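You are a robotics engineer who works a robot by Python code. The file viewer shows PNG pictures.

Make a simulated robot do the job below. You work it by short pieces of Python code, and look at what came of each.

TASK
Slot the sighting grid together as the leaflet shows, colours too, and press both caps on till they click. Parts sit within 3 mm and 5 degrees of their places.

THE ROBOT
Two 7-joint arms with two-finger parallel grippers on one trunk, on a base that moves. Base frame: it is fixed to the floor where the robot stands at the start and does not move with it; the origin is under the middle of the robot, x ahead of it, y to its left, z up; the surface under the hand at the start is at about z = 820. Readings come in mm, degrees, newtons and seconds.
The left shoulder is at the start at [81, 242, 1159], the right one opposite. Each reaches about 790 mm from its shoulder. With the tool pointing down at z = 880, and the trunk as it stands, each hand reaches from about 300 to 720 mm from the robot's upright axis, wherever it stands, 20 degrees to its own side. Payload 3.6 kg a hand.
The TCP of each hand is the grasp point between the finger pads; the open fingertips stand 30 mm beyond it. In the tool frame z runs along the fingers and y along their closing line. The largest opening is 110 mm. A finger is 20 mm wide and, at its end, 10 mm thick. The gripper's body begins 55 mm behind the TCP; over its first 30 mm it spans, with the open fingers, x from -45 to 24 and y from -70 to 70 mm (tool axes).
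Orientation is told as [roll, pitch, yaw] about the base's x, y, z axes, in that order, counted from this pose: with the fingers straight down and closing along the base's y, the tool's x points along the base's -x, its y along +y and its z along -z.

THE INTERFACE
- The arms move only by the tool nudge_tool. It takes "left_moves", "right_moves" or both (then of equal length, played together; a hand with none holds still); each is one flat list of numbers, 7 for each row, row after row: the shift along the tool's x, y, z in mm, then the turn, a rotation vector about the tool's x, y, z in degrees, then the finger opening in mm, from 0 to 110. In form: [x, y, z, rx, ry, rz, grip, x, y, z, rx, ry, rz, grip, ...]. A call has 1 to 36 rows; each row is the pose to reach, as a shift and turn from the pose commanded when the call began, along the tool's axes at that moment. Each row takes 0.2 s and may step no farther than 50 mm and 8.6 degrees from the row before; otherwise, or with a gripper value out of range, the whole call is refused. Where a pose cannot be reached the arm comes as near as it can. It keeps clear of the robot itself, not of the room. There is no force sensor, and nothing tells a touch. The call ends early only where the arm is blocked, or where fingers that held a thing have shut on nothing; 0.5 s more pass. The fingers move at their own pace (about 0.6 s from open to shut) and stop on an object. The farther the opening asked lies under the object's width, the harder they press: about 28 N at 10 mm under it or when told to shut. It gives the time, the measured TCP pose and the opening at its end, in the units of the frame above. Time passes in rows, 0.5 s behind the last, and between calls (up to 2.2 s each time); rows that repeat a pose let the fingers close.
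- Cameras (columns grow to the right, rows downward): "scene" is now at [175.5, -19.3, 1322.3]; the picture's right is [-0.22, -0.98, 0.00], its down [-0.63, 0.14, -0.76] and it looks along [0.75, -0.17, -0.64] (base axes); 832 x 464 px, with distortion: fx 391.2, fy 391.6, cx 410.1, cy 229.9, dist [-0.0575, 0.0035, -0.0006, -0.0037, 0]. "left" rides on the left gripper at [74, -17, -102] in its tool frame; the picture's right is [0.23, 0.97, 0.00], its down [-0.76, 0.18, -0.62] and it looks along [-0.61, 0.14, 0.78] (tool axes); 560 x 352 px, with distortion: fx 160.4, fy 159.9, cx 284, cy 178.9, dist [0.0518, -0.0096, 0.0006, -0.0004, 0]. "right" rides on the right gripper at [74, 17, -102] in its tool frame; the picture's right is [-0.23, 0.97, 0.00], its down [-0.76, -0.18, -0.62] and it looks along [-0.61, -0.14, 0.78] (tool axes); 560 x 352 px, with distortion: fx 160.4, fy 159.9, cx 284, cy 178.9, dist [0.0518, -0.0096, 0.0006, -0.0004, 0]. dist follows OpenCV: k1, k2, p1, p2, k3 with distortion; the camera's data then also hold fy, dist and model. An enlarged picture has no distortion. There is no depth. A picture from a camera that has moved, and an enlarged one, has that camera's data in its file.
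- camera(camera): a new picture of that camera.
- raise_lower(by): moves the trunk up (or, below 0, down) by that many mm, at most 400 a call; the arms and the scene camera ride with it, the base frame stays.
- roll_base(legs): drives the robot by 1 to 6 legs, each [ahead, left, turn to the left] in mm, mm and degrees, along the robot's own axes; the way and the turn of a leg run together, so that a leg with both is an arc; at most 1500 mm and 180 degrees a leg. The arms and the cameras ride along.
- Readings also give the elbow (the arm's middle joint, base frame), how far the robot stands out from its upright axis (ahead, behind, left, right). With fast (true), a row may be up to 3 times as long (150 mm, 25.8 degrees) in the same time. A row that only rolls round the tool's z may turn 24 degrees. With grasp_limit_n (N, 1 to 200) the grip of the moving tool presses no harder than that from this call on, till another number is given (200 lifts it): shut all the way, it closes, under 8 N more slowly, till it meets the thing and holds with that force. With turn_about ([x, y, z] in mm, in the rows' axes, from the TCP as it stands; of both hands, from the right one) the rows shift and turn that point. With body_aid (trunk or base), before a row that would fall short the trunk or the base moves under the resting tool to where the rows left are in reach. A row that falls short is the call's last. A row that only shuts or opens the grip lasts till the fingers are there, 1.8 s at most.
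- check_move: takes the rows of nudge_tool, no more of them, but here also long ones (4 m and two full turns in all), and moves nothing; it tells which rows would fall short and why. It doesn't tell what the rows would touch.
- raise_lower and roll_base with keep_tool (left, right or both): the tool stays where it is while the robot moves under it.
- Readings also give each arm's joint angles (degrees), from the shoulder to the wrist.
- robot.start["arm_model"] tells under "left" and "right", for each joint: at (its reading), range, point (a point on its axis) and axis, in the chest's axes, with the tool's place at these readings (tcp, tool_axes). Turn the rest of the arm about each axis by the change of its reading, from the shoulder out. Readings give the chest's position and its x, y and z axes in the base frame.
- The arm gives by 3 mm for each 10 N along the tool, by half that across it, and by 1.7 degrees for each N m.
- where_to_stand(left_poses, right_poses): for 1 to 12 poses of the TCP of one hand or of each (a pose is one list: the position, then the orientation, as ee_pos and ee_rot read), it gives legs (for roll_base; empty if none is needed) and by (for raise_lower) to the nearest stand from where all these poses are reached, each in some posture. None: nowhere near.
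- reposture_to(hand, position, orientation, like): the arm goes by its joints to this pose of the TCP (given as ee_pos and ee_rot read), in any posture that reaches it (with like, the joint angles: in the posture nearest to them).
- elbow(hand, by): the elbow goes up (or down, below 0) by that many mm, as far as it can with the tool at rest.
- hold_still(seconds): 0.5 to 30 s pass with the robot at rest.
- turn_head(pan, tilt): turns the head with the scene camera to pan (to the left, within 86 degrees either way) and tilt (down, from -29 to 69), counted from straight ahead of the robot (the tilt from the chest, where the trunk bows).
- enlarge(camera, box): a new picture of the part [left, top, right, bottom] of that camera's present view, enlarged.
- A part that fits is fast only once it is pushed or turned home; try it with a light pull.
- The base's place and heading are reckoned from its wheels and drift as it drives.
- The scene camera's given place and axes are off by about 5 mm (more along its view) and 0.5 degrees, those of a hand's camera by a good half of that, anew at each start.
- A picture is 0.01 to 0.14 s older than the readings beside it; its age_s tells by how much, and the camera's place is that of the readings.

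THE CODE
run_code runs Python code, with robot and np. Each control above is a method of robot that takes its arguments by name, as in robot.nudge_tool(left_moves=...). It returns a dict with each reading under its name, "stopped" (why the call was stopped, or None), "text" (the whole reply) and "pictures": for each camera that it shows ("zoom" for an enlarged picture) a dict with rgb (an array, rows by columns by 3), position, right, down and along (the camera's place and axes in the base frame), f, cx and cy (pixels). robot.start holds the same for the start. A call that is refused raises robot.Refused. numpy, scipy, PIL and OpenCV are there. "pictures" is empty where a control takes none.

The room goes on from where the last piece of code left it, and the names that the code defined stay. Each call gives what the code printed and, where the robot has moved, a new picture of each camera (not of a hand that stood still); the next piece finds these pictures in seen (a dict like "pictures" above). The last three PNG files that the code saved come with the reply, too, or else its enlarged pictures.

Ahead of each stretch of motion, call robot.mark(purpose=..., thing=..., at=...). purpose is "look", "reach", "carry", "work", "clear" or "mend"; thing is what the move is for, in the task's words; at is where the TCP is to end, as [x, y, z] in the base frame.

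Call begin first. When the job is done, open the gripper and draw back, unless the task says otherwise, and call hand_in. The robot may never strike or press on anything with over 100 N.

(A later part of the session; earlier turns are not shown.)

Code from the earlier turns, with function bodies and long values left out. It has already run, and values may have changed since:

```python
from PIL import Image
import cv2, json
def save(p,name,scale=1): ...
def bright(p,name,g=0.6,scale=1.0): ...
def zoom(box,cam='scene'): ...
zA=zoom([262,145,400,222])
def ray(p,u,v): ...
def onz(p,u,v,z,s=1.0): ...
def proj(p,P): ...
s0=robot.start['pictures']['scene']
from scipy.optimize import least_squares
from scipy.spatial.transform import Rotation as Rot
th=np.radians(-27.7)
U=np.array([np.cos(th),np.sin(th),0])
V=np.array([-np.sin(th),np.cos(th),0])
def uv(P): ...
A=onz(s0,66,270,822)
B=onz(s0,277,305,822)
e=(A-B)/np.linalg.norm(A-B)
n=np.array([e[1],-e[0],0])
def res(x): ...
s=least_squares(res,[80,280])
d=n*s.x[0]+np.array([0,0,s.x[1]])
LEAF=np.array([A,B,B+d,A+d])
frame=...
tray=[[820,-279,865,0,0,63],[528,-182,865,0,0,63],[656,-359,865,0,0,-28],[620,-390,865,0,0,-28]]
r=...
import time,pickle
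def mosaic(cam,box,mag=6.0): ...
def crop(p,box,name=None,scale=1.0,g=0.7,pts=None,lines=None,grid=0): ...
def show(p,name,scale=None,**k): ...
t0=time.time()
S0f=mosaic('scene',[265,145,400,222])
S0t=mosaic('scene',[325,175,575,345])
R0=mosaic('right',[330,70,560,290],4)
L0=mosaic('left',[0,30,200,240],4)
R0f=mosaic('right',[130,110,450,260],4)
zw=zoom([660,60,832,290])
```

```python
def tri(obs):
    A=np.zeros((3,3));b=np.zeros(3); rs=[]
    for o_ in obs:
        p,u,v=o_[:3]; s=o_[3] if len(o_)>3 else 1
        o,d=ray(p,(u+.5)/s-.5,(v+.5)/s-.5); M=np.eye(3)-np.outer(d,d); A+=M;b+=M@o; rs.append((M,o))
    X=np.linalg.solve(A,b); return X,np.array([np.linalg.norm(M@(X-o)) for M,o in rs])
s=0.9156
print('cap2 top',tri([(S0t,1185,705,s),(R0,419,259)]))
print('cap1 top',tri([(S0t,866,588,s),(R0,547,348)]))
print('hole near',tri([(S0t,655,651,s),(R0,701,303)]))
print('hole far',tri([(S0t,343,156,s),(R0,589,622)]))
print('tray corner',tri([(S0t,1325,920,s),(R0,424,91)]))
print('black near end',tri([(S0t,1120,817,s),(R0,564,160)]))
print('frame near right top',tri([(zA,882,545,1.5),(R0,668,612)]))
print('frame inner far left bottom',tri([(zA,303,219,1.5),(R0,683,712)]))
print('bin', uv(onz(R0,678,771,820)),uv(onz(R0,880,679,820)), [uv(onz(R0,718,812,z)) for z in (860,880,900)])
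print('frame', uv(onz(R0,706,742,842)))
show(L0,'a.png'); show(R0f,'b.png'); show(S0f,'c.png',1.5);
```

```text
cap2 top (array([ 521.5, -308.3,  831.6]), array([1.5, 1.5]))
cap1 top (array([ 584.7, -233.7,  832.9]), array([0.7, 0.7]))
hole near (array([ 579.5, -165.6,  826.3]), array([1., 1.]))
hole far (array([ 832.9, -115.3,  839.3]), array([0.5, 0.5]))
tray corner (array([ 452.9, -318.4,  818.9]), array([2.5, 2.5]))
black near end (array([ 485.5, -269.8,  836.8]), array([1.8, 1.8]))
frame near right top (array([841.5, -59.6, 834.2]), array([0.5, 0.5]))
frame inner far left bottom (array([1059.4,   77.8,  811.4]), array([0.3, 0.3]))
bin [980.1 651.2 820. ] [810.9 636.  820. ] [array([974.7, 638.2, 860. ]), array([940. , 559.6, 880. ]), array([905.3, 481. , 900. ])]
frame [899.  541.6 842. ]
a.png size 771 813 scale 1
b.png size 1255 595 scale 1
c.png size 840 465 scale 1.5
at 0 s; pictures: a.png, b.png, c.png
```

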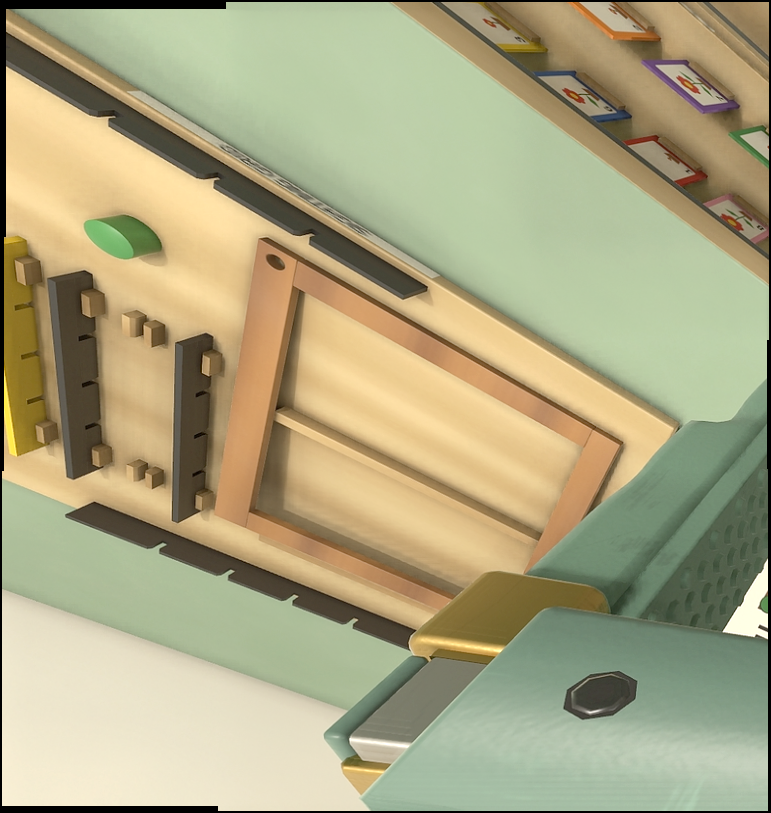

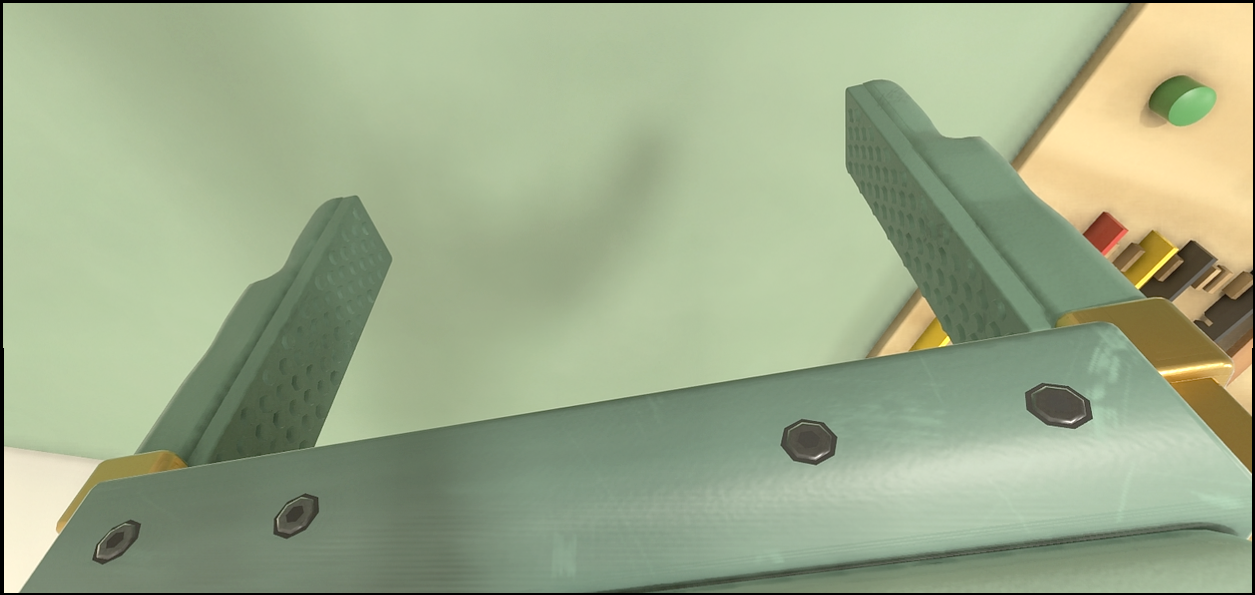

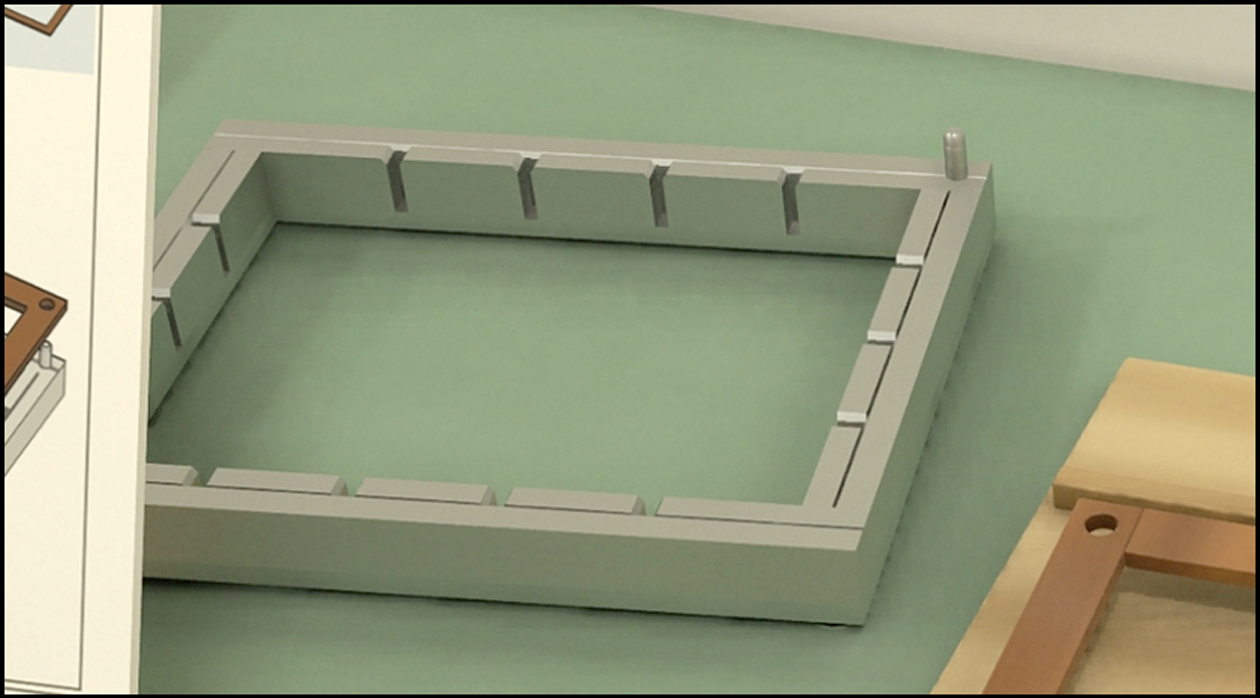

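```python
AM=robot.start['arm_model']['right']
RD=np.diag([-1.,1,-1])
def Rtool(rpy): return Rot.from_euler('xyz',rpy,degrees=True).as_matrix()@RD
def fk(q,m=AM):
    R=np.eye(3);t=np.zeros(3);pts=[]
    for i in range(7):
        p=np.array(m['point'][i]);a=np.array(m['axis'][i]);a=a/np.linalg.norm(a)
        pts.append(R@p+t)
        Ri=cv2.Rodrigues(a*np.radians(q[i]-m['at'][i]))[0]
        t=R@(p-Ri@p)+t; R=R@Ri
    return R@np.array(m['tcp'])+t, R@np.array(m['tool_axes']).T, np.array(pts)
C0=np.array(robot.start['chest position']); CA0=np.array(robot.start['chest axes']).T
p,R,pts=fk(AM['at']); print(C0+CA0@p,(CA0@R).round(2),C0+CA0@pts[3])
lo,hi=np.array(AM['range']).T
def ik(P,R,C,CA,q0,w=0.02):
    Pc=CA.T@(np.array(P)-C);Rc=CA.T@R
    def f(q):
        p,Rr,_=fk(q); return np.r_[p-Pc,np.degrees(cv2.Rodrigues(Rr@Rc.T)[0].ravel())*3,w*(q-q0)]
    s=least_squares(f,np.clip(q0,lo+3.1,hi-3.1),bounds=(lo+3,hi-3)); return s.x,np.linalg.norm(s.fun[:6])
k=(1322.3-813)/(1322.3-822); cam0=np.array([175.5,-19.3,1322.3]); LEAF2=cam0+(LEAF-cam0)*k
LP=np.array([LEAF2[1]+(LEAF2[0]-LEAF2[1])*a+(LEAF2[2]-LEAF2[1])*b for a in np.linspace(0,1,43) for b in np.linspace(0,1,31)])
def clear(q,C,CA):
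    p,R,pts=fk(q); W=C+np.vstack([pts[1:],p])@CA.T
    S=np.vstack([np.linspace(W[i],W[i+1],8) for i in range(len(W)-1)])
    return np.min(np.linalg.norm(S[:,None]-LP[None],axis=2)),W[2]
seq=[('farblack',[831,-284,860],63),('slotfar',[993,2,855],71.5),('red',[665,-365,860],152),('slotmid',[959,14,855],71.5),('nearblack',[534,-185,860],63),('slotnear',[925,25,855],71.5),('yellow',[630,-392,860],152),('crossL',[960,71,855],161.5),('cap2',[521,-308,860],71),('pinL',[915,131,880],71),('cap1',[585,-234,860],71),('pinR',[1003,-103,880],71)]
for (au,av,hd) in [(155,305,30),(155,330,20),(155,340,30)]:
    Rz=Rot.from_euler('z',hd,degrees=True).as_matrix(); B=au*U+av*V; C=B+Rz@C0; CA=Rz@CA0
    q=np.array(AM['at']); p,R,_=fk(q); P0=C+CA@p; y0=hd
    print('stand',B,hd,'hand',uv(P0))
    for nm,P,y in seq:
        em=0
        for a in np.linspace(0,1,7)[1:]:
            q,e=ik(P0+(np.array(P)-P0)*a,Rtool([0,0,y0+(y-y0)*a]),C,CA,q); em=max(em,e)
        P0=np.array(P,float);y0=y; c,el=clear(q,C,CA)
        print('  ',nm,q.round(0),round(em,1),'clear',round(c),'elbow',uv(el).round(0))
```

```text
[ 417.2 -555.2 1000.5] [[-1.  0.  0.]
 [ 0.  1.  0.]
 [ 0.  0. -1.]] [ 131.  -551.7 1147.1]
stand [279. 198.   0.] 30 hand [ 847.2  361.  1000.5]
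   farblack [ 62. 107. -88.  83. -92.  68. 100.] 0.0 clear 298 elbow [ 637.   39. 1197.]
   slotfar [  78.   63.  -78.   66. -125.   95.  112.] 0.0 clear 158 elbow [ 712.  233. 1101.]
   red [  76.  131. -110.   94.  -90.   61.   -4.] 0.0 clear 299 elbow [ 526.  -37. 1221.]
   slotmid [  84.   68.  -89.   79. -120.   90.  123.] 0.0 clear 150 elbow [ 713.  210. 1119.]
   nearblack [  58.  144. -120.  141. -122.   34.  138.] 6.2 clear 299 elbow [ 476.  -23. 1304.]
   slotnear [  76.   72.  -80.   89. -125.   92.  129.] 7.8 clear 133 elbow [ 709.  188. 1112.]
   yellow [  79.  135. -113.   91.  -89.   62.  -12.] 0.0 clear 299 elbow [ 504.  -46. 1218.]
   crossL [  86.   62.  -90.   78. -121.   91.   38.] 0.0 clear 125 elbow [ 714.  248. 1115.]
   cap2 [  56.  144. -124.  119.  -77.   28.   82.] 0.0 clear 299 elbow [ 477.  -19. 1310.]
   pinL [  79.   59.  -76.   91. -133.  103.  137.] 0.0 clear 88 elbow [ 711.  256. 1098.]
   cap1 [  67.  143. -114.  130. -110.   47.  112.] 0.0 clear 299 elbow [ 472.  -39. 1272.]
   pinR [  82.   70.  -81.   57. -119.   96.   96.] 0.0 clear 198 elbow [ 712.  199. 1121.]
stand [290.6 220.1   0. ] 20 hand [ 846.5  265.  1000.5]
   farblack [  51.   95.  -67.   79. -103.   77.   99.] 0.0 clear 317 elbow [ 627.   23. 1165.]
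   slotfar [  78.   48.  -70.   57. -136.  102.  104.] 0.0 clear 142 elbow [ 692.  244. 1079.]
   red [  68.  119. -100.   94.  -90.   61.   -1.] 0.0 clear 319 elbow [ 527.  -47. 1221.]
   slotmid [  81.   54.  -81.   72. -128.   97.  116.] 0.0 clear 143 elbow [ 696.  214. 1095.]
   nearblack [  66.  137. -112.  141. -122.   50.  130.] 7.0 clear 306 elbow [ 439.  -62. 1267.]
   slotnear [  84.   59.  -87.   83. -125.   94.  126.] 3.9 clear 128 elbow [ 697.  192. 1107.]
   yellow [  80.  124. -107.   91.  -96.   67.   -9.] 0.0 clear 319 elbow [ 493.  -65. 1201.]
   crossL [  89.   48.  -93.   70. -121.   92.   34.] 0.0 clear 115 elbow [ 698.  253. 1110.]
   cap2 [  76.  144. -113.  120. -105.   57.   86.] 0.0 clear 319 elbow [ 392.  -75. 1241.]
   pinL [  91.   46.  -93.   84. -124.   96.  138.] 0.0 clear 84 elbow [ 699.  261. 1121.]
   cap1 [  79.  135. -109.  130. -119.   65.  107.] 0.0 clear 319 elbow [ 438.  -76. 1218.]
   pinR [  91.   55.  -93.   47. -115.   94.   93.] 0.0 clear 189 elbow [ 701.  215. 1124.]
stand [295.3 229.    0. ] 30 hand [ 847.2  396.  1000.5]
   farblack [ 66. 109. -93.  80. -89.  67.  93.] 0.0 clear 280 elbow [ 628.   65. 1197.]
   slotfar [  77.   69.  -80.   71. -122.   92.  113.] 0.0 clear 157 elbow [ 710.  237. 1110.]
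   red [  79.  132. -113.   88.  -89.   63.  -12.] 0.0 clear 283 elbow [ 519.   -6. 1213.]
   slotmid [  85.   74.  -91.   83. -118.   88.  122.] 0.0 clear 148 elbow [ 709.  215. 1127.]
   nearblack [  52.  144. -123.  138. -119.   24.  138.] 0.0 clear 283 elbow [ 484.   26. 1324.]
   slotnear [  68.   77.  -73.   94. -125.   92.  127.] 0.0 clear 130 elbow [ 701.  192. 1115.]
   yellow [  79.  134. -116.   84.  -84.   62.  -20.] 0.0 clear 283 elbow [ 506.  -11. 1215.]
   crossL [  83.   68.  -88.   84. -122.   91.   38.] 0.0 clear 124 elbow [ 713.  249. 1117.]
   cap2 [  58.  144. -127.  112.  -66.   29.   66.] 0.0 clear 283 elbow [ 474.   12. 1305.]
   pinL [  65.   64.  -60.   97. -140.  110.  133.] 0.1 clear 85 elbow [ 706.  255. 1077.]
   cap1 [  61.  143. -116.  125.  -98.   37.  104.] 0.0 clear 283 elbow [ 481.    8. 1294.]
   pinR [  74.   75.  -72.   60. -121.   96.   94.] 0.0 clear 185 elbow [ 706.  206. 1119.]
at 0 s; pictures: none, as the robot has not moved
```

```python
l0=robot.start['pictures']['left']; print('skirting',uv(onz(l0,420,228,0)),uv(onz(l0,558,182,0)))
goal=156*U+365*V; x0,y0,h0=robot.start['robot x, y, heading']
tt=np.radians(20-h0); d=Rot.from_euler('z',-h0,degrees=True).apply(goal-np.array([x0,y0,0]))[:2]
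M=np.array([[np.sin(tt),-(1-np.cos(tt))],[1-np.cos(tt),np.sin(tt)]])/tt
leg=np.linalg.solve(M,d); print(goal,leg)
endtcp=goal+Rot.from_euler('z',20,degrees=True).apply([417.7,-555.5,1000.2])
robot.mark(purpose='reach',thing='sighting grid parts on the tray',at=endtcp.round(0).tolist())
r=robot.roll_base(legs=[[float(leg[0]),float(leg[1]),float(np.degrees(tt))]]); print(r['text'])
r=robot.turn_head(pan=-78,tilt=42); print(r['text']); last=r
```

```text
skirting [ 474.3 2744.7    0. ] [-626.4 2902.3    0. ]
[307.8 250.7   0. ] [346.7 193.5]
t: 4.8
left_ee_pos: [667.6, 624.9, 1098.1]
left_ee_rot: [0.0, 0.0, 20.4]
left_finger_gap: 109.8
left_joint angles: [117.1, 48.6, -88.4, 106.2, 149.4, -125.4, 103.3]
left_elbow: [431.8, 779.0, 1229.4]
right_ee_pos: [893.7, -130.1, 1002.6]
right_ee_rot: [0.0, -0.1, 20.4]
right_finger_gap: 110.1
right_joint angles: [64.6, 85.3, -46.0, 91.7, -135.0, 122.8, 142.6]
right_elbow: [621.6, -225.7, 1148.3]
trunk travel left (down, up): [-275.0, 488.0]
robot x, y, heading: [308.8, 244.5, 20.2]
stands out: [522.0, 302.0, 522.0, 625.0]
chest position: [366.3, 268.4, 1161.2]
chest axes: [[0.924, 0.3423, -0.1707], [-0.3473, 0.9377, 0.0002], [0.1602, 0.0591, 0.9853]]
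head pan, tilt: [-12.6, 40.1]
t: 6.6
left_ee_pos: [667.9, 625.0, 1097.8]
left_ee_rot: [0.0, 0.0, 20.4]
left_finger_gap: 109.8
left_joint angles: [117.1, 48.6, -88.4, 106.2, 149.3, -125.4, 103.3]
left_elbow: [431.8, 779.0, 1229.4]
right_ee_pos: [893.9, -130.1, 1002.4]
right_ee_rot: [0.0, 0.0, 20.4]
right_finger_gap: 110.1
right_joint angles: [64.6, 85.3, -46.0, 91.7, -135.0, 122.8, 142.6]
right_elbow: [626.3, -222.9, 1147.8]
trunk travel left (down, up): [-275.0, 488.0]
robot x, y, heading: [308.6, 244.4, 20.2]
stands out: [523.0, 302.0, 522.0, 625.0]
chest position: [366.7, 268.6, 1161.1]
chest axes: [[0.9239, 0.3421, -0.1712], [-0.3473, 0.9378, 0.0001], [0.1606, 0.0593, 0.9852]]
head pan, tilt: [-78.0, 42.0]
at 7 s; pictures: scene, right, left
```

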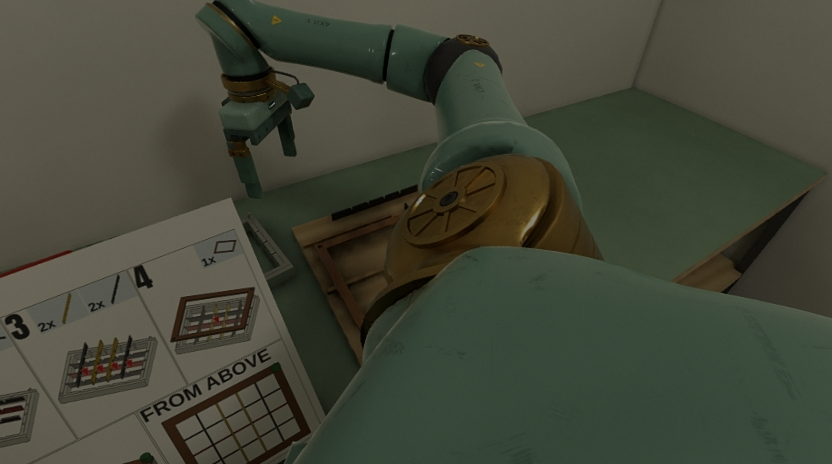

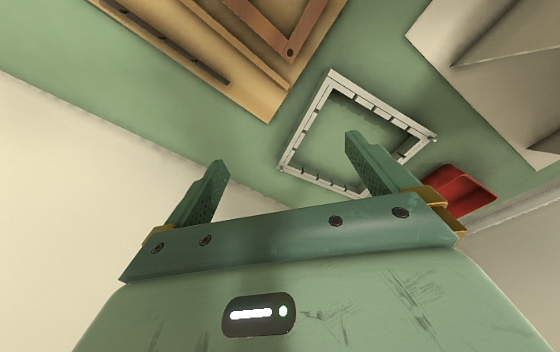

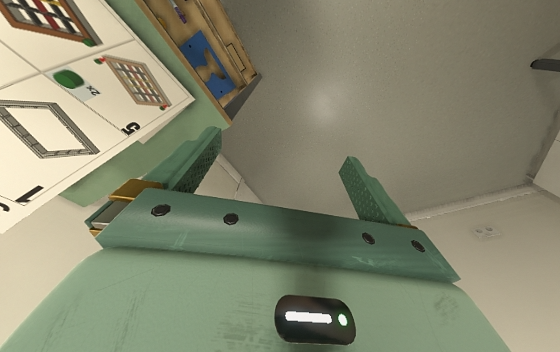

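```python
r=robot.camera(camera='right'); print(r['text'],list(r.keys()))
np.set_printoptions(precision=4)
for p in (robot.start['pictures']['right'],r['pictures']['right'],seen['right']): print({k:v for k,v in p.items() if k in('position','right','down','along')})
np.set_printoptions(precision=2)
R1=mosaic('right',[90,0,470,215]); R1['state']={k:v for k,v in last.items() if k!='pictures'}
show(R1,'a.png',grid=200)
crop(R1,[1080,330,2130,1220],'b.png',1.3,g=1,grid=100)
S1=mosaic('scene',[190,130,430,300],5); show(S1,'c.png');
```

```text
taken ['stopped', 'text', 'taken', 'pictures']
{'position': array([ 343.9, -536.2, 1102.5]), 'right': array([ 0.2274,  0.9738, -0.0001]), 'down': array([ 0.7619, -0.1779,  0.6228]), 'along': array([ 0.6064, -0.1417, -0.7824])}
{'position': array([ 818.7, -137.6, 1103.3]), 'right': array([-0.1242,  0.9923, -0.0012]), 'down': array([0.7767, 0.0979, 0.6222]), 'along': array([ 0.6175,  0.0763, -0.7829])}
{'position': array([ 818.7, -137.6, 1103.3]), 'right': array([-0.1242,  0.9923, -0.0012]), 'down': array([0.7767, 0.0979, 0.6222]), 'along': array([ 0.6175,  0.0763, -0.7829])}
a.png size 2214 1247 scale 0.6323
c.png size 1226 864 scale 1
at 7 s; pictures: a.png, b.png, c.png
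```

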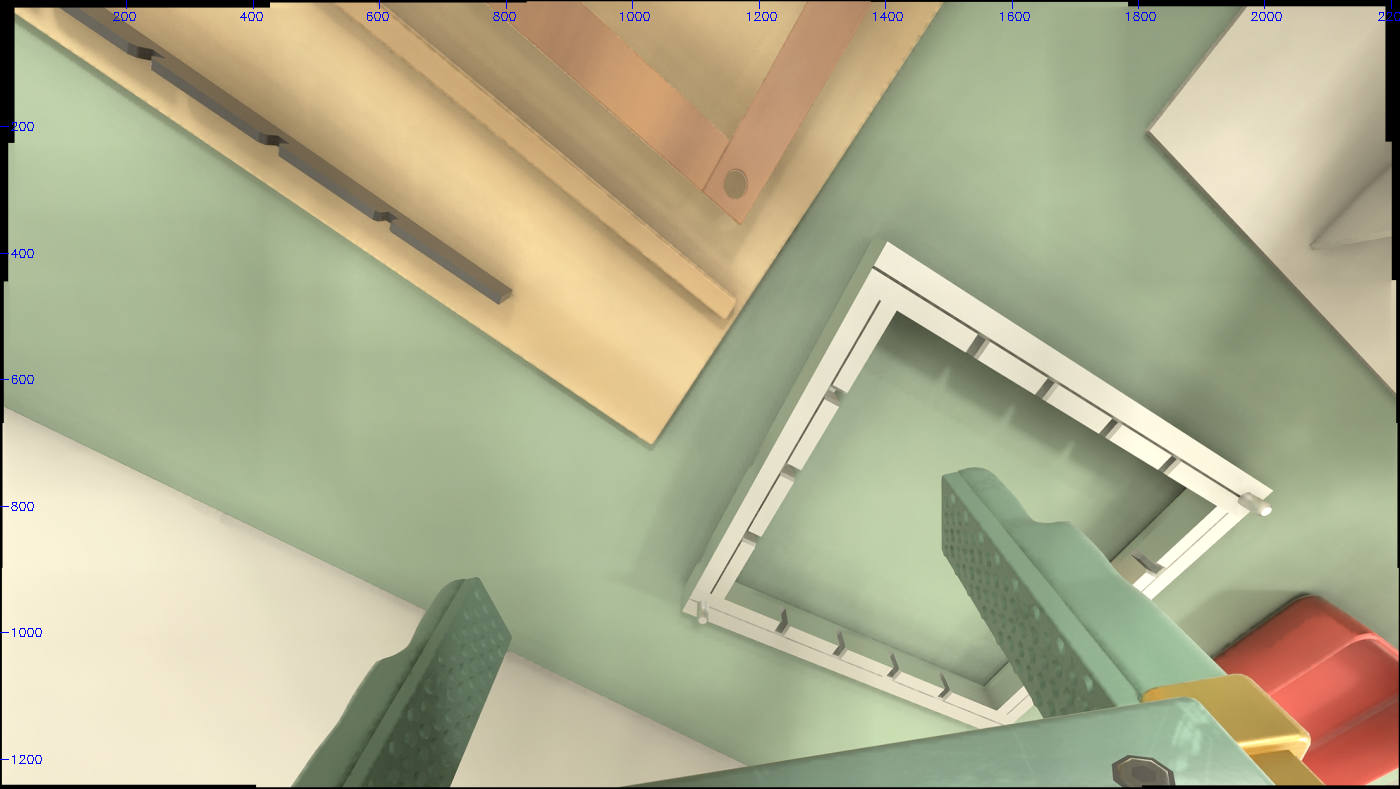

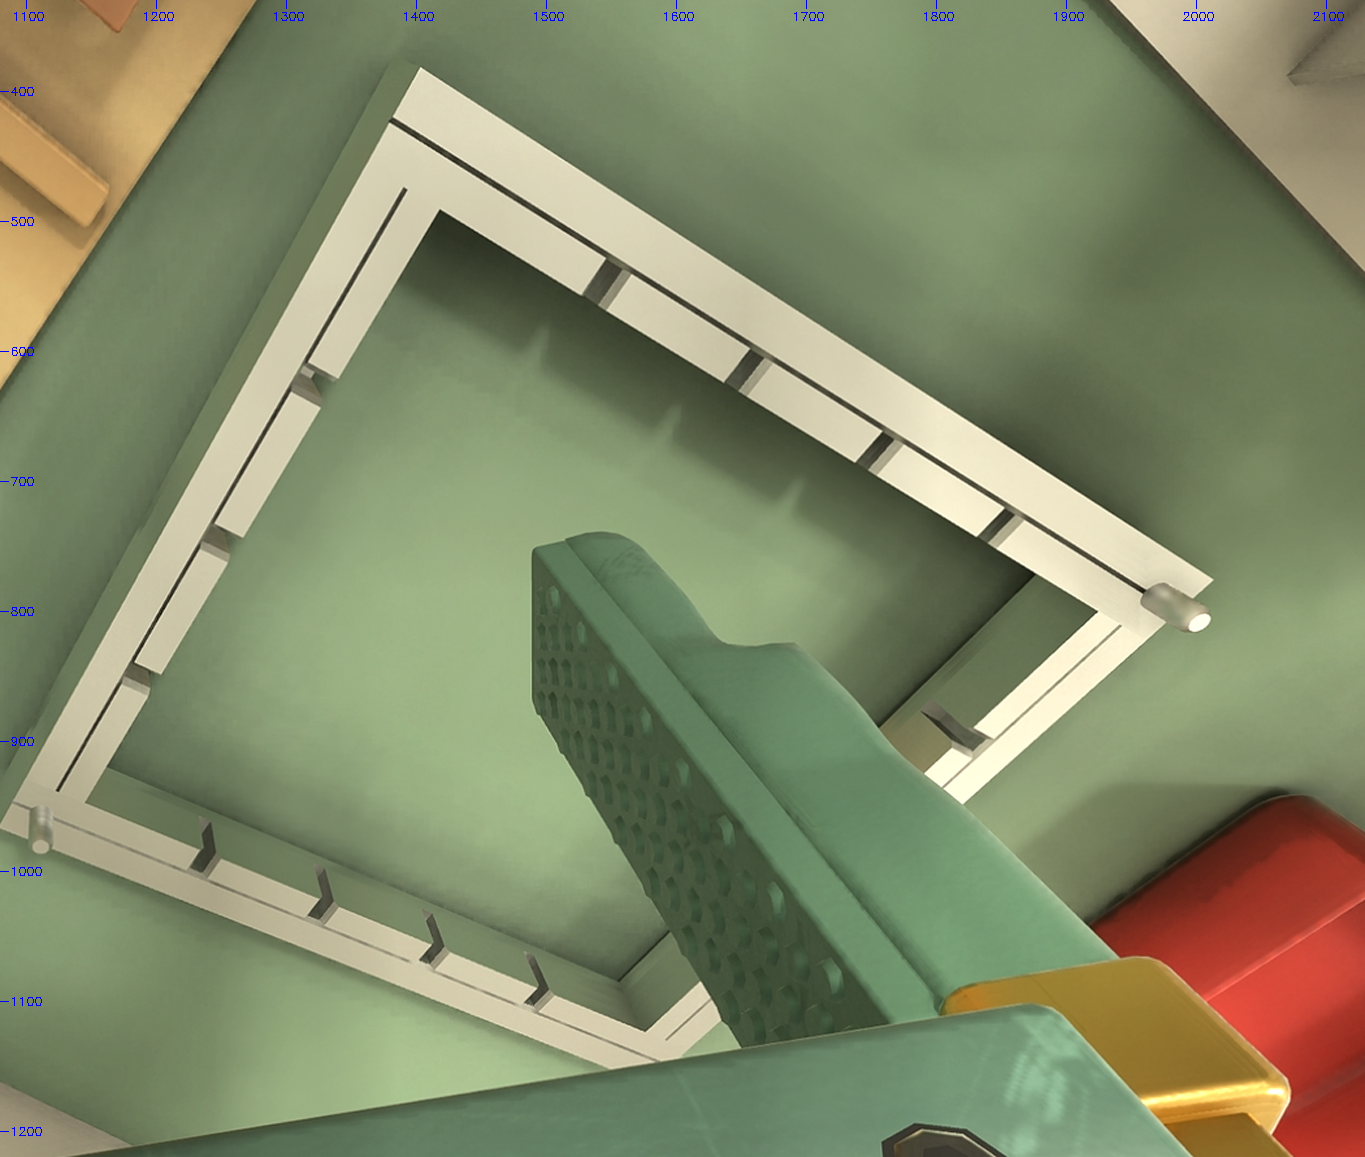

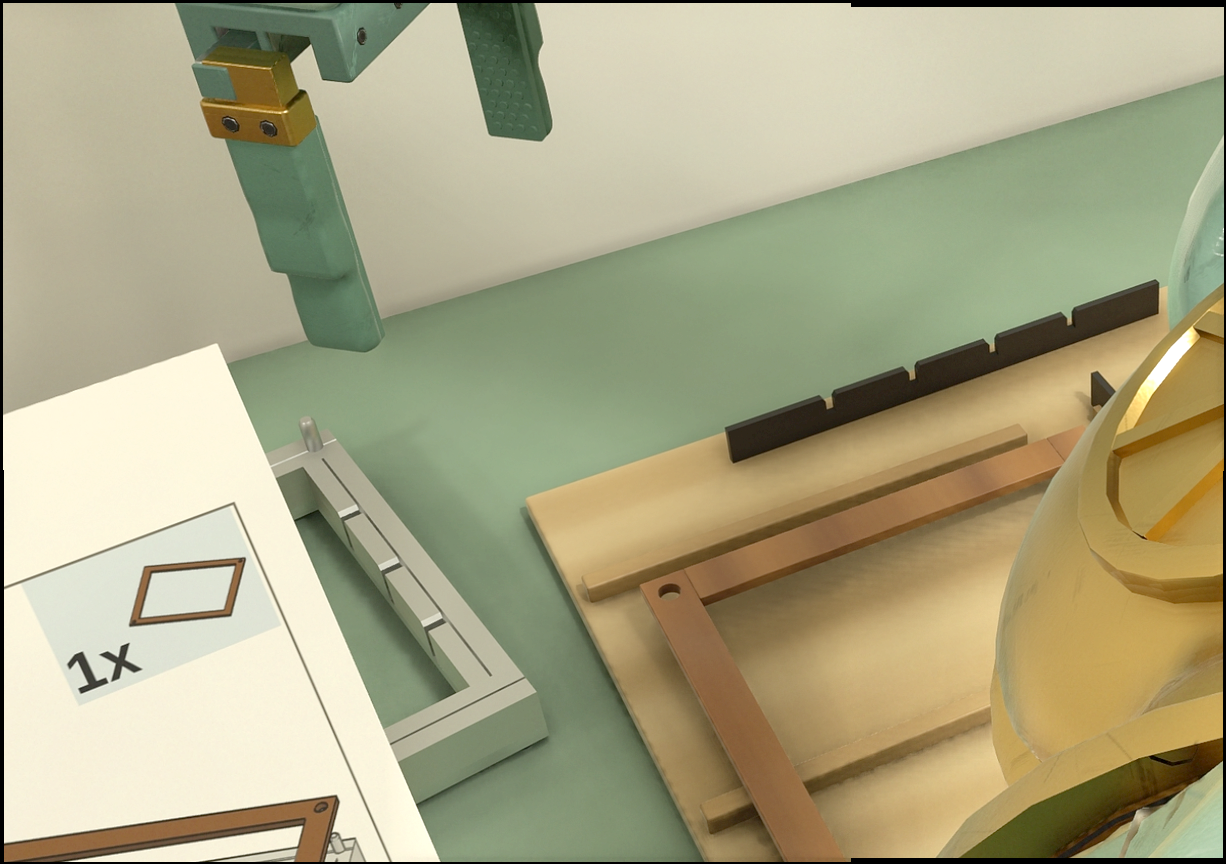

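```python
def rv(d): return cv2.Rodrigues(np.radians(np.array(d,float)))[0]
def orth(M):
    u,_,vt=np.linalg.svd(M); return u@vt
CAMT={'right':(np.array([74.,17,-102]),None),'left':(np.array([74.,-17,-102]),None)}
for h in CAMT:
    c=CAMT[h][0]; al=np.array([-0.6065,-0.1412*np.sign(c[1]),0.7824]); al/=np.linalg.norm(al)
    rt=np.cross(al,[0,0,1.]); rt/=np.linalg.norm(rt); dn=np.cross(al,rt); CAMT[h]=(c,np.stack([rt,dn,al],1))
print(CAMT['right'][1].T)
class Par(dict):
    rec=None
    def __getitem__(s,k):
        if s.rec is not None: s.rec.add(k)
        return dict.__getitem__(s,k)
PAR=Par(); PRI={}
def addp(k,v,sig):
    v=np.atleast_1d(np.array(v,float)); PAR[k]=v.copy(); PRI[k]=(v.copy(),np.ones_like(v)*np.array(sig,float))
VIEWS={}; OBS={}
addp('m_right',np.zeros(6),[2.5,2.5,4,.3,.3,.3]); addp('m_left',np.zeros(6),[2.5,2.5,4,.3,.3,.3]); addp('m_scene',np.zeros(6),[4,4,8,.5,.5,.5])
for h in('right','left','scene'): addp('f_'+h,[0],[0.3])
addp('odo',np.zeros(3),[8,8,1])
def addview(n,p,stand=1,gap=None):
    p['stand']=stand; p['gap']=gap; p['R']=orth(np.stack([p['right'],p['down'],p['along']],1)); p['name']=n; VIEWS[n]=p
    if p['cam']!='scene':
        c,Rc=CAMT[p['cam']]; p['Rt']=p['R']@Rc.T; p['tcp']=p['position']-p['Rt']@c
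    addp('n_'+n,np.zeros(6),[.35,.35,.35,.07,.07,.07])
def toolpose(n):
    p=VIEWS[n]; e=PAR['n_'+n]
    if p['cam']=='scene': R,t=rv(e[3:])@p['R'],p['position']+e[:3]
    else: R,t=rv(e[3:])@p['Rt'],p['tcp']+e[:3]
    if p['stand']==0:
        o=PAR['odo']; Ro=rv([0,0,o[2]]); c=np.array([300,240,0.]); R=Ro@R; t=Ro@(t-c)+c+[o[0],o[1],0]
    return R,t
def campose(n):
    p=VIEWS[n]; R,t=toolpose(n); m=PAR['m_'+p['cam']]
    if p['cam']!='scene':
        c,Rc=CAMT[p['cam']]; t=t+R@c; R=R@Rc
    return R@rv(m[3:]),t+R@m[:3]
def pj(n,X):
    p=VIEWS[n]; R,t=campose(n); c=(np.atleast_2d(X)-t)@R; f=p['f']*(1+PAR['f_'+p['cam']][0]/100)
    z=np.maximum(c[:,2],1e-3)
    return np.stack([p['cx']+f*c[:,0]/z,p['cy']+f*c[:,1]/z],1)
def cal(n):
    p=dict(VIEWS[n]); R,t=campose(n); p.update(position=t,right=R[:,0],down=R[:,1],along=R[:,2],f=p['f']*(1+PAR['f_'+p['cam']][0]/100)); return p
def pose(k,n=None):
    v=PAR[k]
    if k.startswith('h_'):   # held in the tool: axes as the tool's turned upright
        R,t=toolpose(n); return R@RD@Rot.from_euler('xyz',v[3:],degrees=True).as_matrix(),t+R@RD@v[:3]
    if len(v)==3: return rv([0,0,v[2]]),np.array([v[0],v[1],PAR['ztray' if not k.startswith('F') else 'ztop'][0]])
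    return Rot.from_euler('xyz',v[3:],degrees=True).as_matrix(),v[:3]
def W(k,X,n=None):
    if k=='tool': R,t=toolpose(n)
    elif k is None: return np.atleast_2d(X)
    else: R,t=pose(k,n)
    return np.atleast_2d(X)@R.T+t
def addpts(tag,n,k,fn,px,scale=1,off=(0,0),sig=1.0):
    px=(np.array(px,float).reshape(-1,2)+.5)/scale-.5+off
    OBS[(n,tag)]=lambda: ((pj(n,W(k,np.array(fn(),float),n))-px)/sig).ravel()
def solve(iters=8,only=None,verbose=True):
    global COV,IDX
    keys=[k for k in PAR if only is None or k in only]; IDX={};i=0
    for k in keys: IDX[k]=np.arange(i,i+len(PAR[k])); i+=len(PAR[k])
    for it in range(iters):
        H=np.zeros((i,i));g=np.zeros(i); rep={}
        for k in keys:
            w=1/PRI[k][1]**2; H[IDX[k],IDX[k]]+=w; g[IDX[k]]+=w*(PAR[k]-PRI[k][0])
        for tag,fn in OBS.items():
            PAR.rec=set(); r0=fn(); dep=[k for k in PAR.rec if k in IDX]; PAR.rec=None
            if not dep or not len(r0): continue
            rep[tag]=(len(r0),round(float(np.sqrt(np.mean(np.minimum(r0**2,100)))),2))
            J=[];ix=np.concatenate([IDX[k] for k in dep])
            for k in dep:
                v=PAR[k]
                for j in range(len(v)):
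                    v[j]+=1e-3; J.append((fn()-r0)/1e-3); v[j]-=1e-3
            J=np.array(J).T; c=max(2,2*np.median(np.abs(r0))); w=getattr(fn,'w',1)/(1+(r0/c)**2)
            H[np.ix_(ix,ix)]+=J.T@(J*w[:,None]); g[ix]+=J.T@(w*r0)
        d=-np.linalg.solve(H,g)
        for k in keys: PAR[k]=PAR[k]+d[IDX[k]]
        if np.abs(d).max()<0.005: break
    COV=np.linalg.inv(H)
    if verbose: print(rep if verbose is True else {t:v for t,v in rep.items() if t[0] in verbose})
def pr(*ks):
    for k in ks: print(k,PAR[k],'+-',np.sqrt(np.diag(COV)[IDX[k]]) if k in IDX else '')
addview('S0f',S0f,0); addview('S0t',S0t,0); addview('R0',R0,0,110); addview('L0',L0,0,110); addview('R1',R1,1,110); addview('S1',S1,1)
OBS[('S0f','same')]=lambda:(PAR['n_S0f']-PAR['n_S0t'])/0.01
addp('ztop',[835],20); addp('ztray',[819],20); addp('F',[959,14,-18.6],[50,50,10])
addp('fd',[72,90,88,106,24,36],[5,5,5,5,5,3])   # inner a,b ; outer a,b ; height ; pitch
addp('pin',[80,98,15],5)
addp('ld',[194,4,18],[10,1,3])
addp('LB1',[831,-284,63],[50,50,10]); addp('LB2',[534,-185,62],[50,50,10]); addp('LR',[665,-365,-28.8],[50,50,10])
def fp(*names):
    def fn():
        ai,bi,ao,bo,h,_=PAR['fd']; out=[]
        for s in names:
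            sa=1 if s[1]=='f' else -1; sb=1 if s[2]=='l' else -1
            if s[0]=='p': q=PAR['pin']; out.append([sa*q[0],sb*q[1],q[2]])
            else: out.append([sa*(ai if s[0]=='i' else ao),sb*(bi if s[0]=='i' else bo),-h if s[3:]=='b' else 0])
        return out
    return fn
addpts('F','R1','F',fp('onr','inr','onl','inl','ifl','ifr','pnl','pfr','iflb'),[420,68,440,210,1214,580,1098,612,646,1032,85,802,1199,622,40,846,620,980],1.3,(1080,330))
addpts('F','S0f','F',fp('onr','onrb','ofr','ofl','ifl','iflb','ifr','inr','pfr'),[857,550,863,623,991,163,223,119,263,153,276,221,920,189,803,505,954,130],1.5)
addpts('F','S1','F',fp('onr','onrb','inr','ifr','ofr','pfr'),[536,692,549,738,457,692,304,466,331,430,306,418])
addpts('F','R0','F',fp('onr','iflb'),[668,612,683,712],sig=2)
def sp(d,*c): return lambda:[[a*PAR[d][0]/2,b*PAR[d][1]/2,z*PAR[d][2]] for a,b,z in c]
# strip axes: x along, y to its left (for yaw 63: toward the robot)
addpts('LB1','S0t','LB1',sp('ld',(1,1,1),(1,1,0),(-1,1,1),(-1,1,0)),[524,76,524,108,1015,147,1010,179],.9156,sig=1.5)
addpts('LB1','S1','LB1',sp('ld',(1,-1,1),(1,1,0),(-1,1,1),(-1,1,0)),[725,428,734,462,1159,284,1158,314],sig=1.5)
addpts('LB1','R1','LB1',sp('ld',(1,-1,1),(1,1,0)),[499,304,512,293],.6323,sig=3)
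addpts('LB2','S0t','LB2',sp('ld',(1,-1,1),(1,1,0),(-1,-1,1),(-1,1,0)),[438,666,436,709,1121,814,1111,857],.9156,sig=1.5)
addpts('LR','S0t','LR',sp('ld',(1,0,1),(-1,0,0),(-1,0,1)),[1163,181,1128,575,1135,541],.9156,sig=1.5)
addpts('LR','R0','LR',sp('ld',(-1,-1,0),(-1,1,1)),[333,366,357,383],sig=2)
def free(k,X0,obs):
    if k not in PAR: addp(k,X0,100)
    for n,u,v,s,sg in obs: addpts(k,n,None,lambda:[PAR[k]],[u,v],s,sig=sg)
free('holeF',[833,-115,839],[('S0t',343,156,.9156,1),('R0',589,622,1,1),('R1',735.5,183.5,.6323,1.5),('S1',669,590,1,1)])
free('holeN',[579,-165,826],[('S0t',655,651,.9156,1),('R0',701,303,1,1),('L0',275,261,1,1)])
free('cap1',[585,-234,833],[('S0t',866,588,.9156,1.5),('R0',547,348,1,2),('L0',108,239,1,2)])
free('cap2',[521,-308,832],[('S0t',1185,705,.9156,1.5),('R0',419,259,1,2)])
free('wNL',[640,-10,826],[('S0t',121,564,.9156,1.5),('L0',621,443,1,2)])
free('wNR',[565,-168,826],[('S0t',676,679,.9156,1.5),('L0',259,239,1,2)])
solve(15); pr('m_right','m_scene','f_right','f_scene','odo','ztop','ztray','F','fd','pin','ld','LB1','LB2','LR','holeF','holeN','cap1','cap2')
tips=np.array([[10,55,30],[-10,55,30],[10,-55,30],[-10,-55,30],[10,55,-30],[-10,55,-10],[10,-55,-30],[-10,-55,-10]])
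q=pj('R1',W('tool',tips,'R1')); print(q)
crop(R1,[450,650,1850,1247],'a.png',1,pts=q,grid=100);
```

```text
[[-0.23  0.97  0.  ]
 [-0.76 -0.18 -0.62]
 [-0.61 -0.14  0.78]]
{('S0f', 'same'): (6, 0.14), ('R1', 'F'): (18, 0.49), ('S0f', 'F'): (18, 0.53), ('S1', 'F'): (12, 3.45), ('R0', 'F'): (4, 0.45), ('S0t', 'LB1'): (8, 0.4), ('S1', 'LB1'): (8, 0.33), ('R1', 'LB1'): (4, 0.73), ('S0t', 'LB2'): (8, 0.31), ('S0t', 'LR'): (6, 0.64), ('R0', 'LR'): (4, 0.51), ('S0t', 'holeF'): (2, 0.56), ('R0', 'holeF'): (2, 0.43), ('R1', 'holeF'): (2, 0.25), ('S1', 'holeF'): (2, 0.85), ('S0t', 'holeN'): (2, 0.17), ('R0', 'holeN'): (2, 0.1), ('L0', 'holeN'): (2, 0.19), ('S0t', 'cap1'): (2, 0.23), ('R0', 'cap1'): (2, 0.23), ('L0', 'cap1'): (2, 0.26), ('S0t', 'cap2'): (2, 0.13), ('R0', 'cap2'): (2, 0.3), ('S0t', 'wNL'): (2, 0.07), ('L0', 'wNL'): (2, 0.22), ('S0t', 'wNR'): (2, 0.18), ('L0', 'wNR'): (2, 0.49)}
m_right [ 1.53  0.07  0.65 -0.06  0.16  0.33] +- [2.16 1.94 2.72 0.14 0.15 0.16]
m_scene [ 6.63 -0.99 -1.94  0.22  0.29  0.11] +- [1.74 2.1  2.96 0.11 0.18 0.14]
f_right [0.04] +- [0.28]
f_scene [-0.12] +- [0.27]
odo [ 0.44 -0.6  -0.15] +- [1.85 1.9  0.11]
ztop [844.15] +- [3.04]
ztray [830.26] +- [3.07]
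F [949.84   0.27 -19.17] +- [2.56 2.04 0.19]
fd [ 71.89  90.02  87.93 106.22  21.6   36.  ] +- [0.39 0.46 0.47 0.55 0.32 3.  ]
pin [80.22 98.17 13.57] +- [0.47 0.52 0.31]
ld [192.99   3.12  15.23] +- [0.96 0.44 0.4 ]
LB1 [ 822.65 -294.07   62.62] +- [2.58 2.7  0.27]
LB2 [ 526.92 -193.23   61.45] +- [1.9  2.19 0.25]
LR [ 659.55 -376.3   -29.27] +- [2.45 2.89 0.27]
holeF [ 822.3 -126.9  849.9] +- [2.24 2.11 3.02]
holeN [ 574.11 -175.06  835.49] +- [1.89 2.12 3.05]
cap1 [ 577.83 -242.41  842.78] +- [2.08 2.36 3.05]
cap2 [ 515.27 -315.41  842.01] +- [2.25 2.64 3.07]
[[1476.96  743.31]
 [1478.13  865.56]
 [ 761.07  900.24]
 [ 815.35  999.42]
 [1664.15  995.73]
 [1573.61 1026.54]
 [ 599.71 1186.24]
 [ 743.2  1173.47]]
at 7 s; pictures: a.png
```

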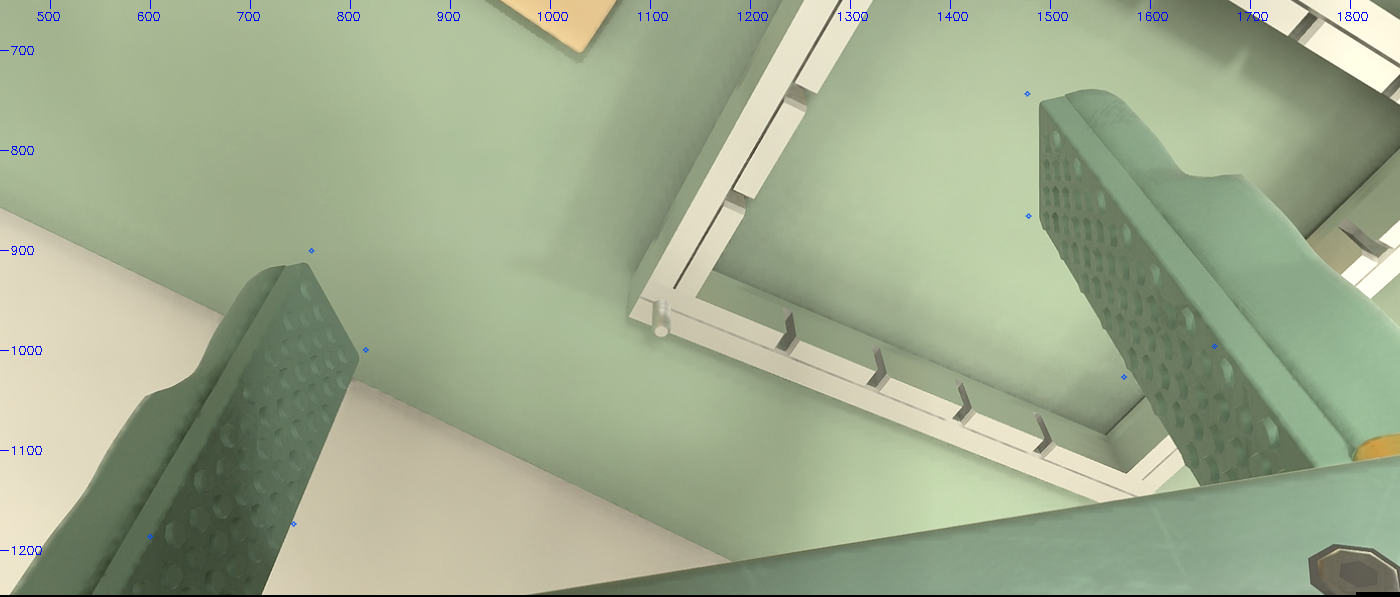

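```python
from scipy.ndimage import map_coordinates, gaussian_filter1d
addp('fing',[9.8,0,30],[.5,.4,.5])
def ftips(g):
    def fn():
        w,dg,z=PAR['fing']; y=g/2+dg
        return [[w,y,z],[-w,y,z],[w,-y,z],[-w,-y,z]]
    return fn
addpts('tips','R1','tool',ftips(110),[1489,752,1489,873,756,912,809.5,1008],sig=1.0)
addp('slot',[3.7,8],[1,1])
def hitbox(o,P,R,t,lo_,hi_):
    o2=(o-t)@R; d=(P-t)@R-o2; d=np.where(np.abs(d)<1e-9,1e-9,d)
    a=(np.array(lo_)-o2)/d;b=(np.array(hi_)-o2)/d
    t0=np.minimum(a,b).max(1);t1=np.maximum(a,b).min(1)
    return (t0<t1)&(t0<1)&(t1>0)
def visible(n,P,occ=()):
    p=VIEWS[n]; _,o=campose(n); ok=np.ones(len(P),bool)
    if p['cam']!='scene':
        R,t=toolpose(n); g=p['gap']/2
        bx=[([-46,-74,-95],[26,74,-52])]
        for s in(1,-1):
            for (x,y0,y1,z0,z1) in [(11.5,g-1,g+11.5,5,31),(13.5,g-1,g+19,-45,12),(17,g-1,g+24,-70,-40)]:
                bx.append(([-x,min(s*y0,s*y1),z0],[x,max(s*y0,s*y1),z1]))
        for b in bx: ok&=~hitbox(o,P,R,t,*b)
    for k,lo_,hi_ in occ:
        R,t=pose(k,n); ok&=~hitbox(o,P,R,t,lo_,hi_)
    return ok
EDG={}
def addedges(tag,n,k,segfn,rng=5,occ=(),step=10,thr=2.5,wtot=25,keep=None):
    p=VIEWS[n]; im=p['rgb']; H,Wd=im.shape[:2]; S=np.array(segfn(),float); I=[];Q=[]
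    for i,(a,b) in enumerate(S):
        ab=W(k,[a,b],n); Rc,tc=campose(n)
        if ((ab-tc)@Rc[:,2]).min()<10: continue
        e=pj(n,ab); L=np.linalg.norm(e[1]-e[0])
        if L<10: continue
        d=(e[1]-e[0])/L; nn=np.array([-d[1],d[0]]); m=int(min(max(1,(L-8)//step),200))
        ts=(4+(np.arange(m)+.5)*(L-8)/m)/L; P=ab[0]+ts[:,None]*(ab[1]-ab[0]); q=pj(n,P)
        ok=visible(n,P,occ)&(q[:,0]>15)&(q[:,0]<Wd-15)&(q[:,1]>15)&(q[:,1]<H-15)
        if keep is not None: ok&=keep(q)
        ss=np.arange(-rng-3,rng+3.01,.25)
        for c in q[ok]:
            G=c+ss[:,None,None]*nn+np.arange(-3,4)[None,:,None]*d
            pr_=np.stack([map_coordinates(im[...,ch],[G[...,1],G[...,0]],order=1,output=float) for ch in range(3)],-1)
            if (pr_.sum(-1)==0).any(): continue
            g=np.linalg.norm(gaussian_filter1d(pr_.mean(1),3,axis=0,order=1),axis=1)[12:-12]*4
            j=np.argmax(g*np.exp(-.5*(ss[12:-12]/(rng*1.2))**2))
            while 0<j<len(g)-1 and max(g[j-1],g[j+1])>g[j]: j+=1 if g[j+1]>g[j-1] else -1
            if j==0 or j==len(g)-1 or g[j]<thr: continue
            off=ss[12+j]+.25*.5*(g[j-1]-g[j+1])/(g[j-1]-2*g[j]+g[j+1]-1e-9)
            I.append(i);Q.append(c+off*nn)
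    I=np.array(I,int);Q=np.array(Q).reshape(-1,2)
    def fn():
        S=np.array(segfn(),float); e=pj(n,W(k,S.reshape(-1,3),n)).reshape(-1,2,2)[I]
        d=e[:,1]-e[:,0]; d/=np.linalg.norm(d,axis=1)[:,None]; v=Q-e[:,0]
        return (d[:,0]*v[:,1]-d[:,1]*v[:,0])/0.7
    fn.w=min(1,wtot/max(len(I),1)); OBS[(n,tag)]=fn; EDG[(n,tag)]=(k,segfn,Q)
def frame_segs():
    ai,bi,ao,bo,h,pt=PAR['fd']; sw,_=PAR['slot']; S=[]
    for s in(1,-1):
        S.append([[s*ao,-bo+(25 if s>0 else 0),0],[s*ao,bo-(25 if s<0 else 0),0]]); S.append([[-ao+(25 if s>0 else 0),s*bo,0],[ao-(25 if s<0 else 0),s*bo,0]])
        c=np.array([-1.5,-.5,.5,1.5])*pt; st=np.r_[-bi,c+sw]; en=np.r_[c-sw,bi]
        for a,b in zip(st,en): S.append([[s*ai,a+1,0],[s*ai,b-1,0]])
        for y in np.r_[c+sw,c-sw]: S.append([[s*(ai+.3),y,0],[s*(ai+6.5),y,0]])
        c=np.array([-1,0,1])*pt; st=np.r_[-ai,c+sw]; en=np.r_[c-sw,ai]
        for a,b in zip(st,en): S.append([[a+1,s*bi,0],[b-1,s*bi,0]])
        for x in np.r_[c+sw,c-sw]: S.append([[x,s*(bi+.3),0],[x,s*(bi+6.5),0]])
    return S
def strip_segs(n,k,d='ld'):
    # silhouette edges of the strip as seen from view n
    R,t=pose(k,n); o=(campose(n)[1]-t)@R; L,T,Hh=PAR[d]
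    vx={s:o[0]*s>L/2 for s in(1,-1)}; vy={s:o[1]*s>T/2 for s in(1,-1)}; vz={1:o[2]>Hh,0:o[2]<0}
    nc=np.array([-1.5,-.5,.5,1.5]) if d=='ld' else np.array([-1.,0,1]); nz=1 if d=='ld' else 0
    def fn():
        L,T,Hh=PAR[d]; S=[]
        for sy in(1,-1):
            for z in(0,1):
                if vy[sy]!=vz[z]:
                    parts=zip(np.r_[-L/2,nc*36+5],np.r_[nc*36-5,L/2])
                    for a,b in parts: S.append([[a,sy*T/2,z*Hh],[b,sy*T/2,z*Hh]])
        for sx in(1,-1):
            for z in(0,1):
                if vx[sx]!=vz[z]: S.append([[sx*L/2,-T/2,z*Hh],[sx*L/2,T/2,z*Hh]])
            for sy in(1,-1):
                if vx[sx]!=vy[sy]: S.append([[sx*L/2,sy*T/2,0],[sx*L/2,sy*T/2,Hh]])
        return S
    return fn
def overlay(n,name,box=None,scale=None,extra=(),pts=False,g=.7,grid=100):
    p=VIEWS[n]; lines=[];Q=[]
    items=[(k,fn()) for (m,tag),(k,fn,q) in EDG.items() if m==n]+list(extra)
    for k,S in items:
        e=pj(n,W(k,np.array(S,float).reshape(-1,3),n)).reshape(-1,2,2); lines+=[(a,b) for a,b in e if np.abs([a,b]).max()<2e4]
    if pts: Q=np.vstack([q for (m,tag),(k,fn,q) in EDG.items() if m==n])
    if box is None: box=[0,0,p['rgb'].shape[1],p['rgb'].shape[0]]
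    if scale is None: scale=min(1400/(box[2]-box[0]),1100/(box[3]-box[1]))
    print(name,box,round(scale,4)); return crop(p,box,name,scale,g=g,lines=lines,pts=Q,grid=grid)
for rng in (4,3):
    addedges('Fe','R1','F',frame_segs,rng)
    addedges('Fe','S0f','F',frame_segs,rng,keep=lambda q:q[:,0]>115,wtot=12)
    addedges('LB1e','R1','LB1',strip_segs('R1','LB1'),rng+1,wtot=12)
    addedges('LB1e','S1','LB1',strip_segs('S1','LB1'),rng,wtot=12)
    for k in('LB1','LB2','LR'): addedges(k+'e','S0t',k,strip_segs('S0t',k),rng,wtot=12)
    solve(verbose=rng==3)
pr('m_right','m_scene','f_right','f_scene','odo','ztop','ztray','F','fd','slot','pin','ld','LB1','LB2','LR','fing')
overlay('R1','a.png',[1050,330,2100,1220]); overlay('R1','b.png',[0,0,900,560]);
```

```text
{('S0f', 'same'): (6, 0.22), ('R1', 'F'): (18, 0.54), ('S0f', 'F'): (18, 0.66), ('S1', 'F'): (12, 3.6), ('R0', 'F'): (4, 0.56), ('S0t', 'LB1'): (8, 0.63), ('S1', 'LB1'): (8, 0.57), ('R1', 'LB1'): (4, 0.94), ('S0t', 'LB2'): (8, 0.56), ('S0t', 'LR'): (6, 0.77), ('R0', 'LR'): (4, 0.65), ('S0t', 'holeF'): (2, 0.31), ('R0', 'holeF'): (2, 0.37), ('R1', 'holeF'): (2, 0.16), ('S1', 'holeF'): (2, 0.46), ('S0t', 'holeN'): (2, 0.19), ('R0', 'holeN'): (2, 0.14), ('L0', 'holeN'): (2, 0.19), ('S0t', 'cap1'): (2, 0.28), ('R0', 'cap1'): (2, 0.26), ('L0', 'cap1'): (2, 0.31), ('S0t', 'cap2'): (2, 0.11), ('R0', 'cap2'): (2, 0.25), ('S0t', 'wNL'): (2, 0.06), ('L0', 'wNL'): (2, 0.18), ('S0t', 'wNR'): (2, 0.18), ('L0', 'wNR'): (2, 0.48), ('R1', 'tips'): (8, 0.36), ('R1', 'Fe'): (301, 0.25), ('S0f', 'Fe'): (205, 0.25), ('R1', 'LB1e'): (114, 0.09), ('S1', 'LB1e'): (64, 0.22), ('S0t', 'LB1e'): (77, 0.2), ('S0t', 'LB2e'): (114, 0.24), ('S0t', 'LRe'): (47, 0.49)}
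m_right [ 1.08 -1.59  3.53 -0.02  0.2   0.31] +- [0.31 0.43 1.11 0.11 0.1  0.06]
m_scene [7.19 0.73 0.16 0.16 0.27 0.15] +- [1.35 1.22 2.45 0.08 0.11 0.08]
f_right [0.08] +- [0.26]
f_scene [-0.11] +- [0.26]
odo [ 0.21 -1.28 -0.08] +- [1.17 1.26 0.1 ]
ztop [840.82] +- [1.28]
ztray [826.68] +- [1.31]
F [950.1   -0.08 -19.11] +- [0.85 0.6  0.09]
fd [ 71.99  90.06  88.13 106.21  21.68  36.04] +- [0.21 0.27 0.25 0.31 0.29 0.17]
slot [3.08 8.  ] +- [0.13 1.  ]
pin [80.16 98.24 13.51] +- [0.31 0.34 0.28]
ld [193.01   3.12  15.9 ] +- [0.54 0.09 0.16]
LB1 [ 822.62 -294.21   62.57] +- [0.74 0.58 0.1 ]
LB2 [ 527.5  -194.03   61.48] +- [0.91 0.8  0.12]
LR [ 660.02 -376.86  -29.13] +- [0.88 0.8  0.14]
fing [ 9.67  0.18 29.87] +- [0.11 0.36 0.49]
a.png [1050, 330, 2100, 1220] 1.236
b.png [0, 0, 900, 560] 1.5556
at 7 s; pictures: a.png, b.png
```

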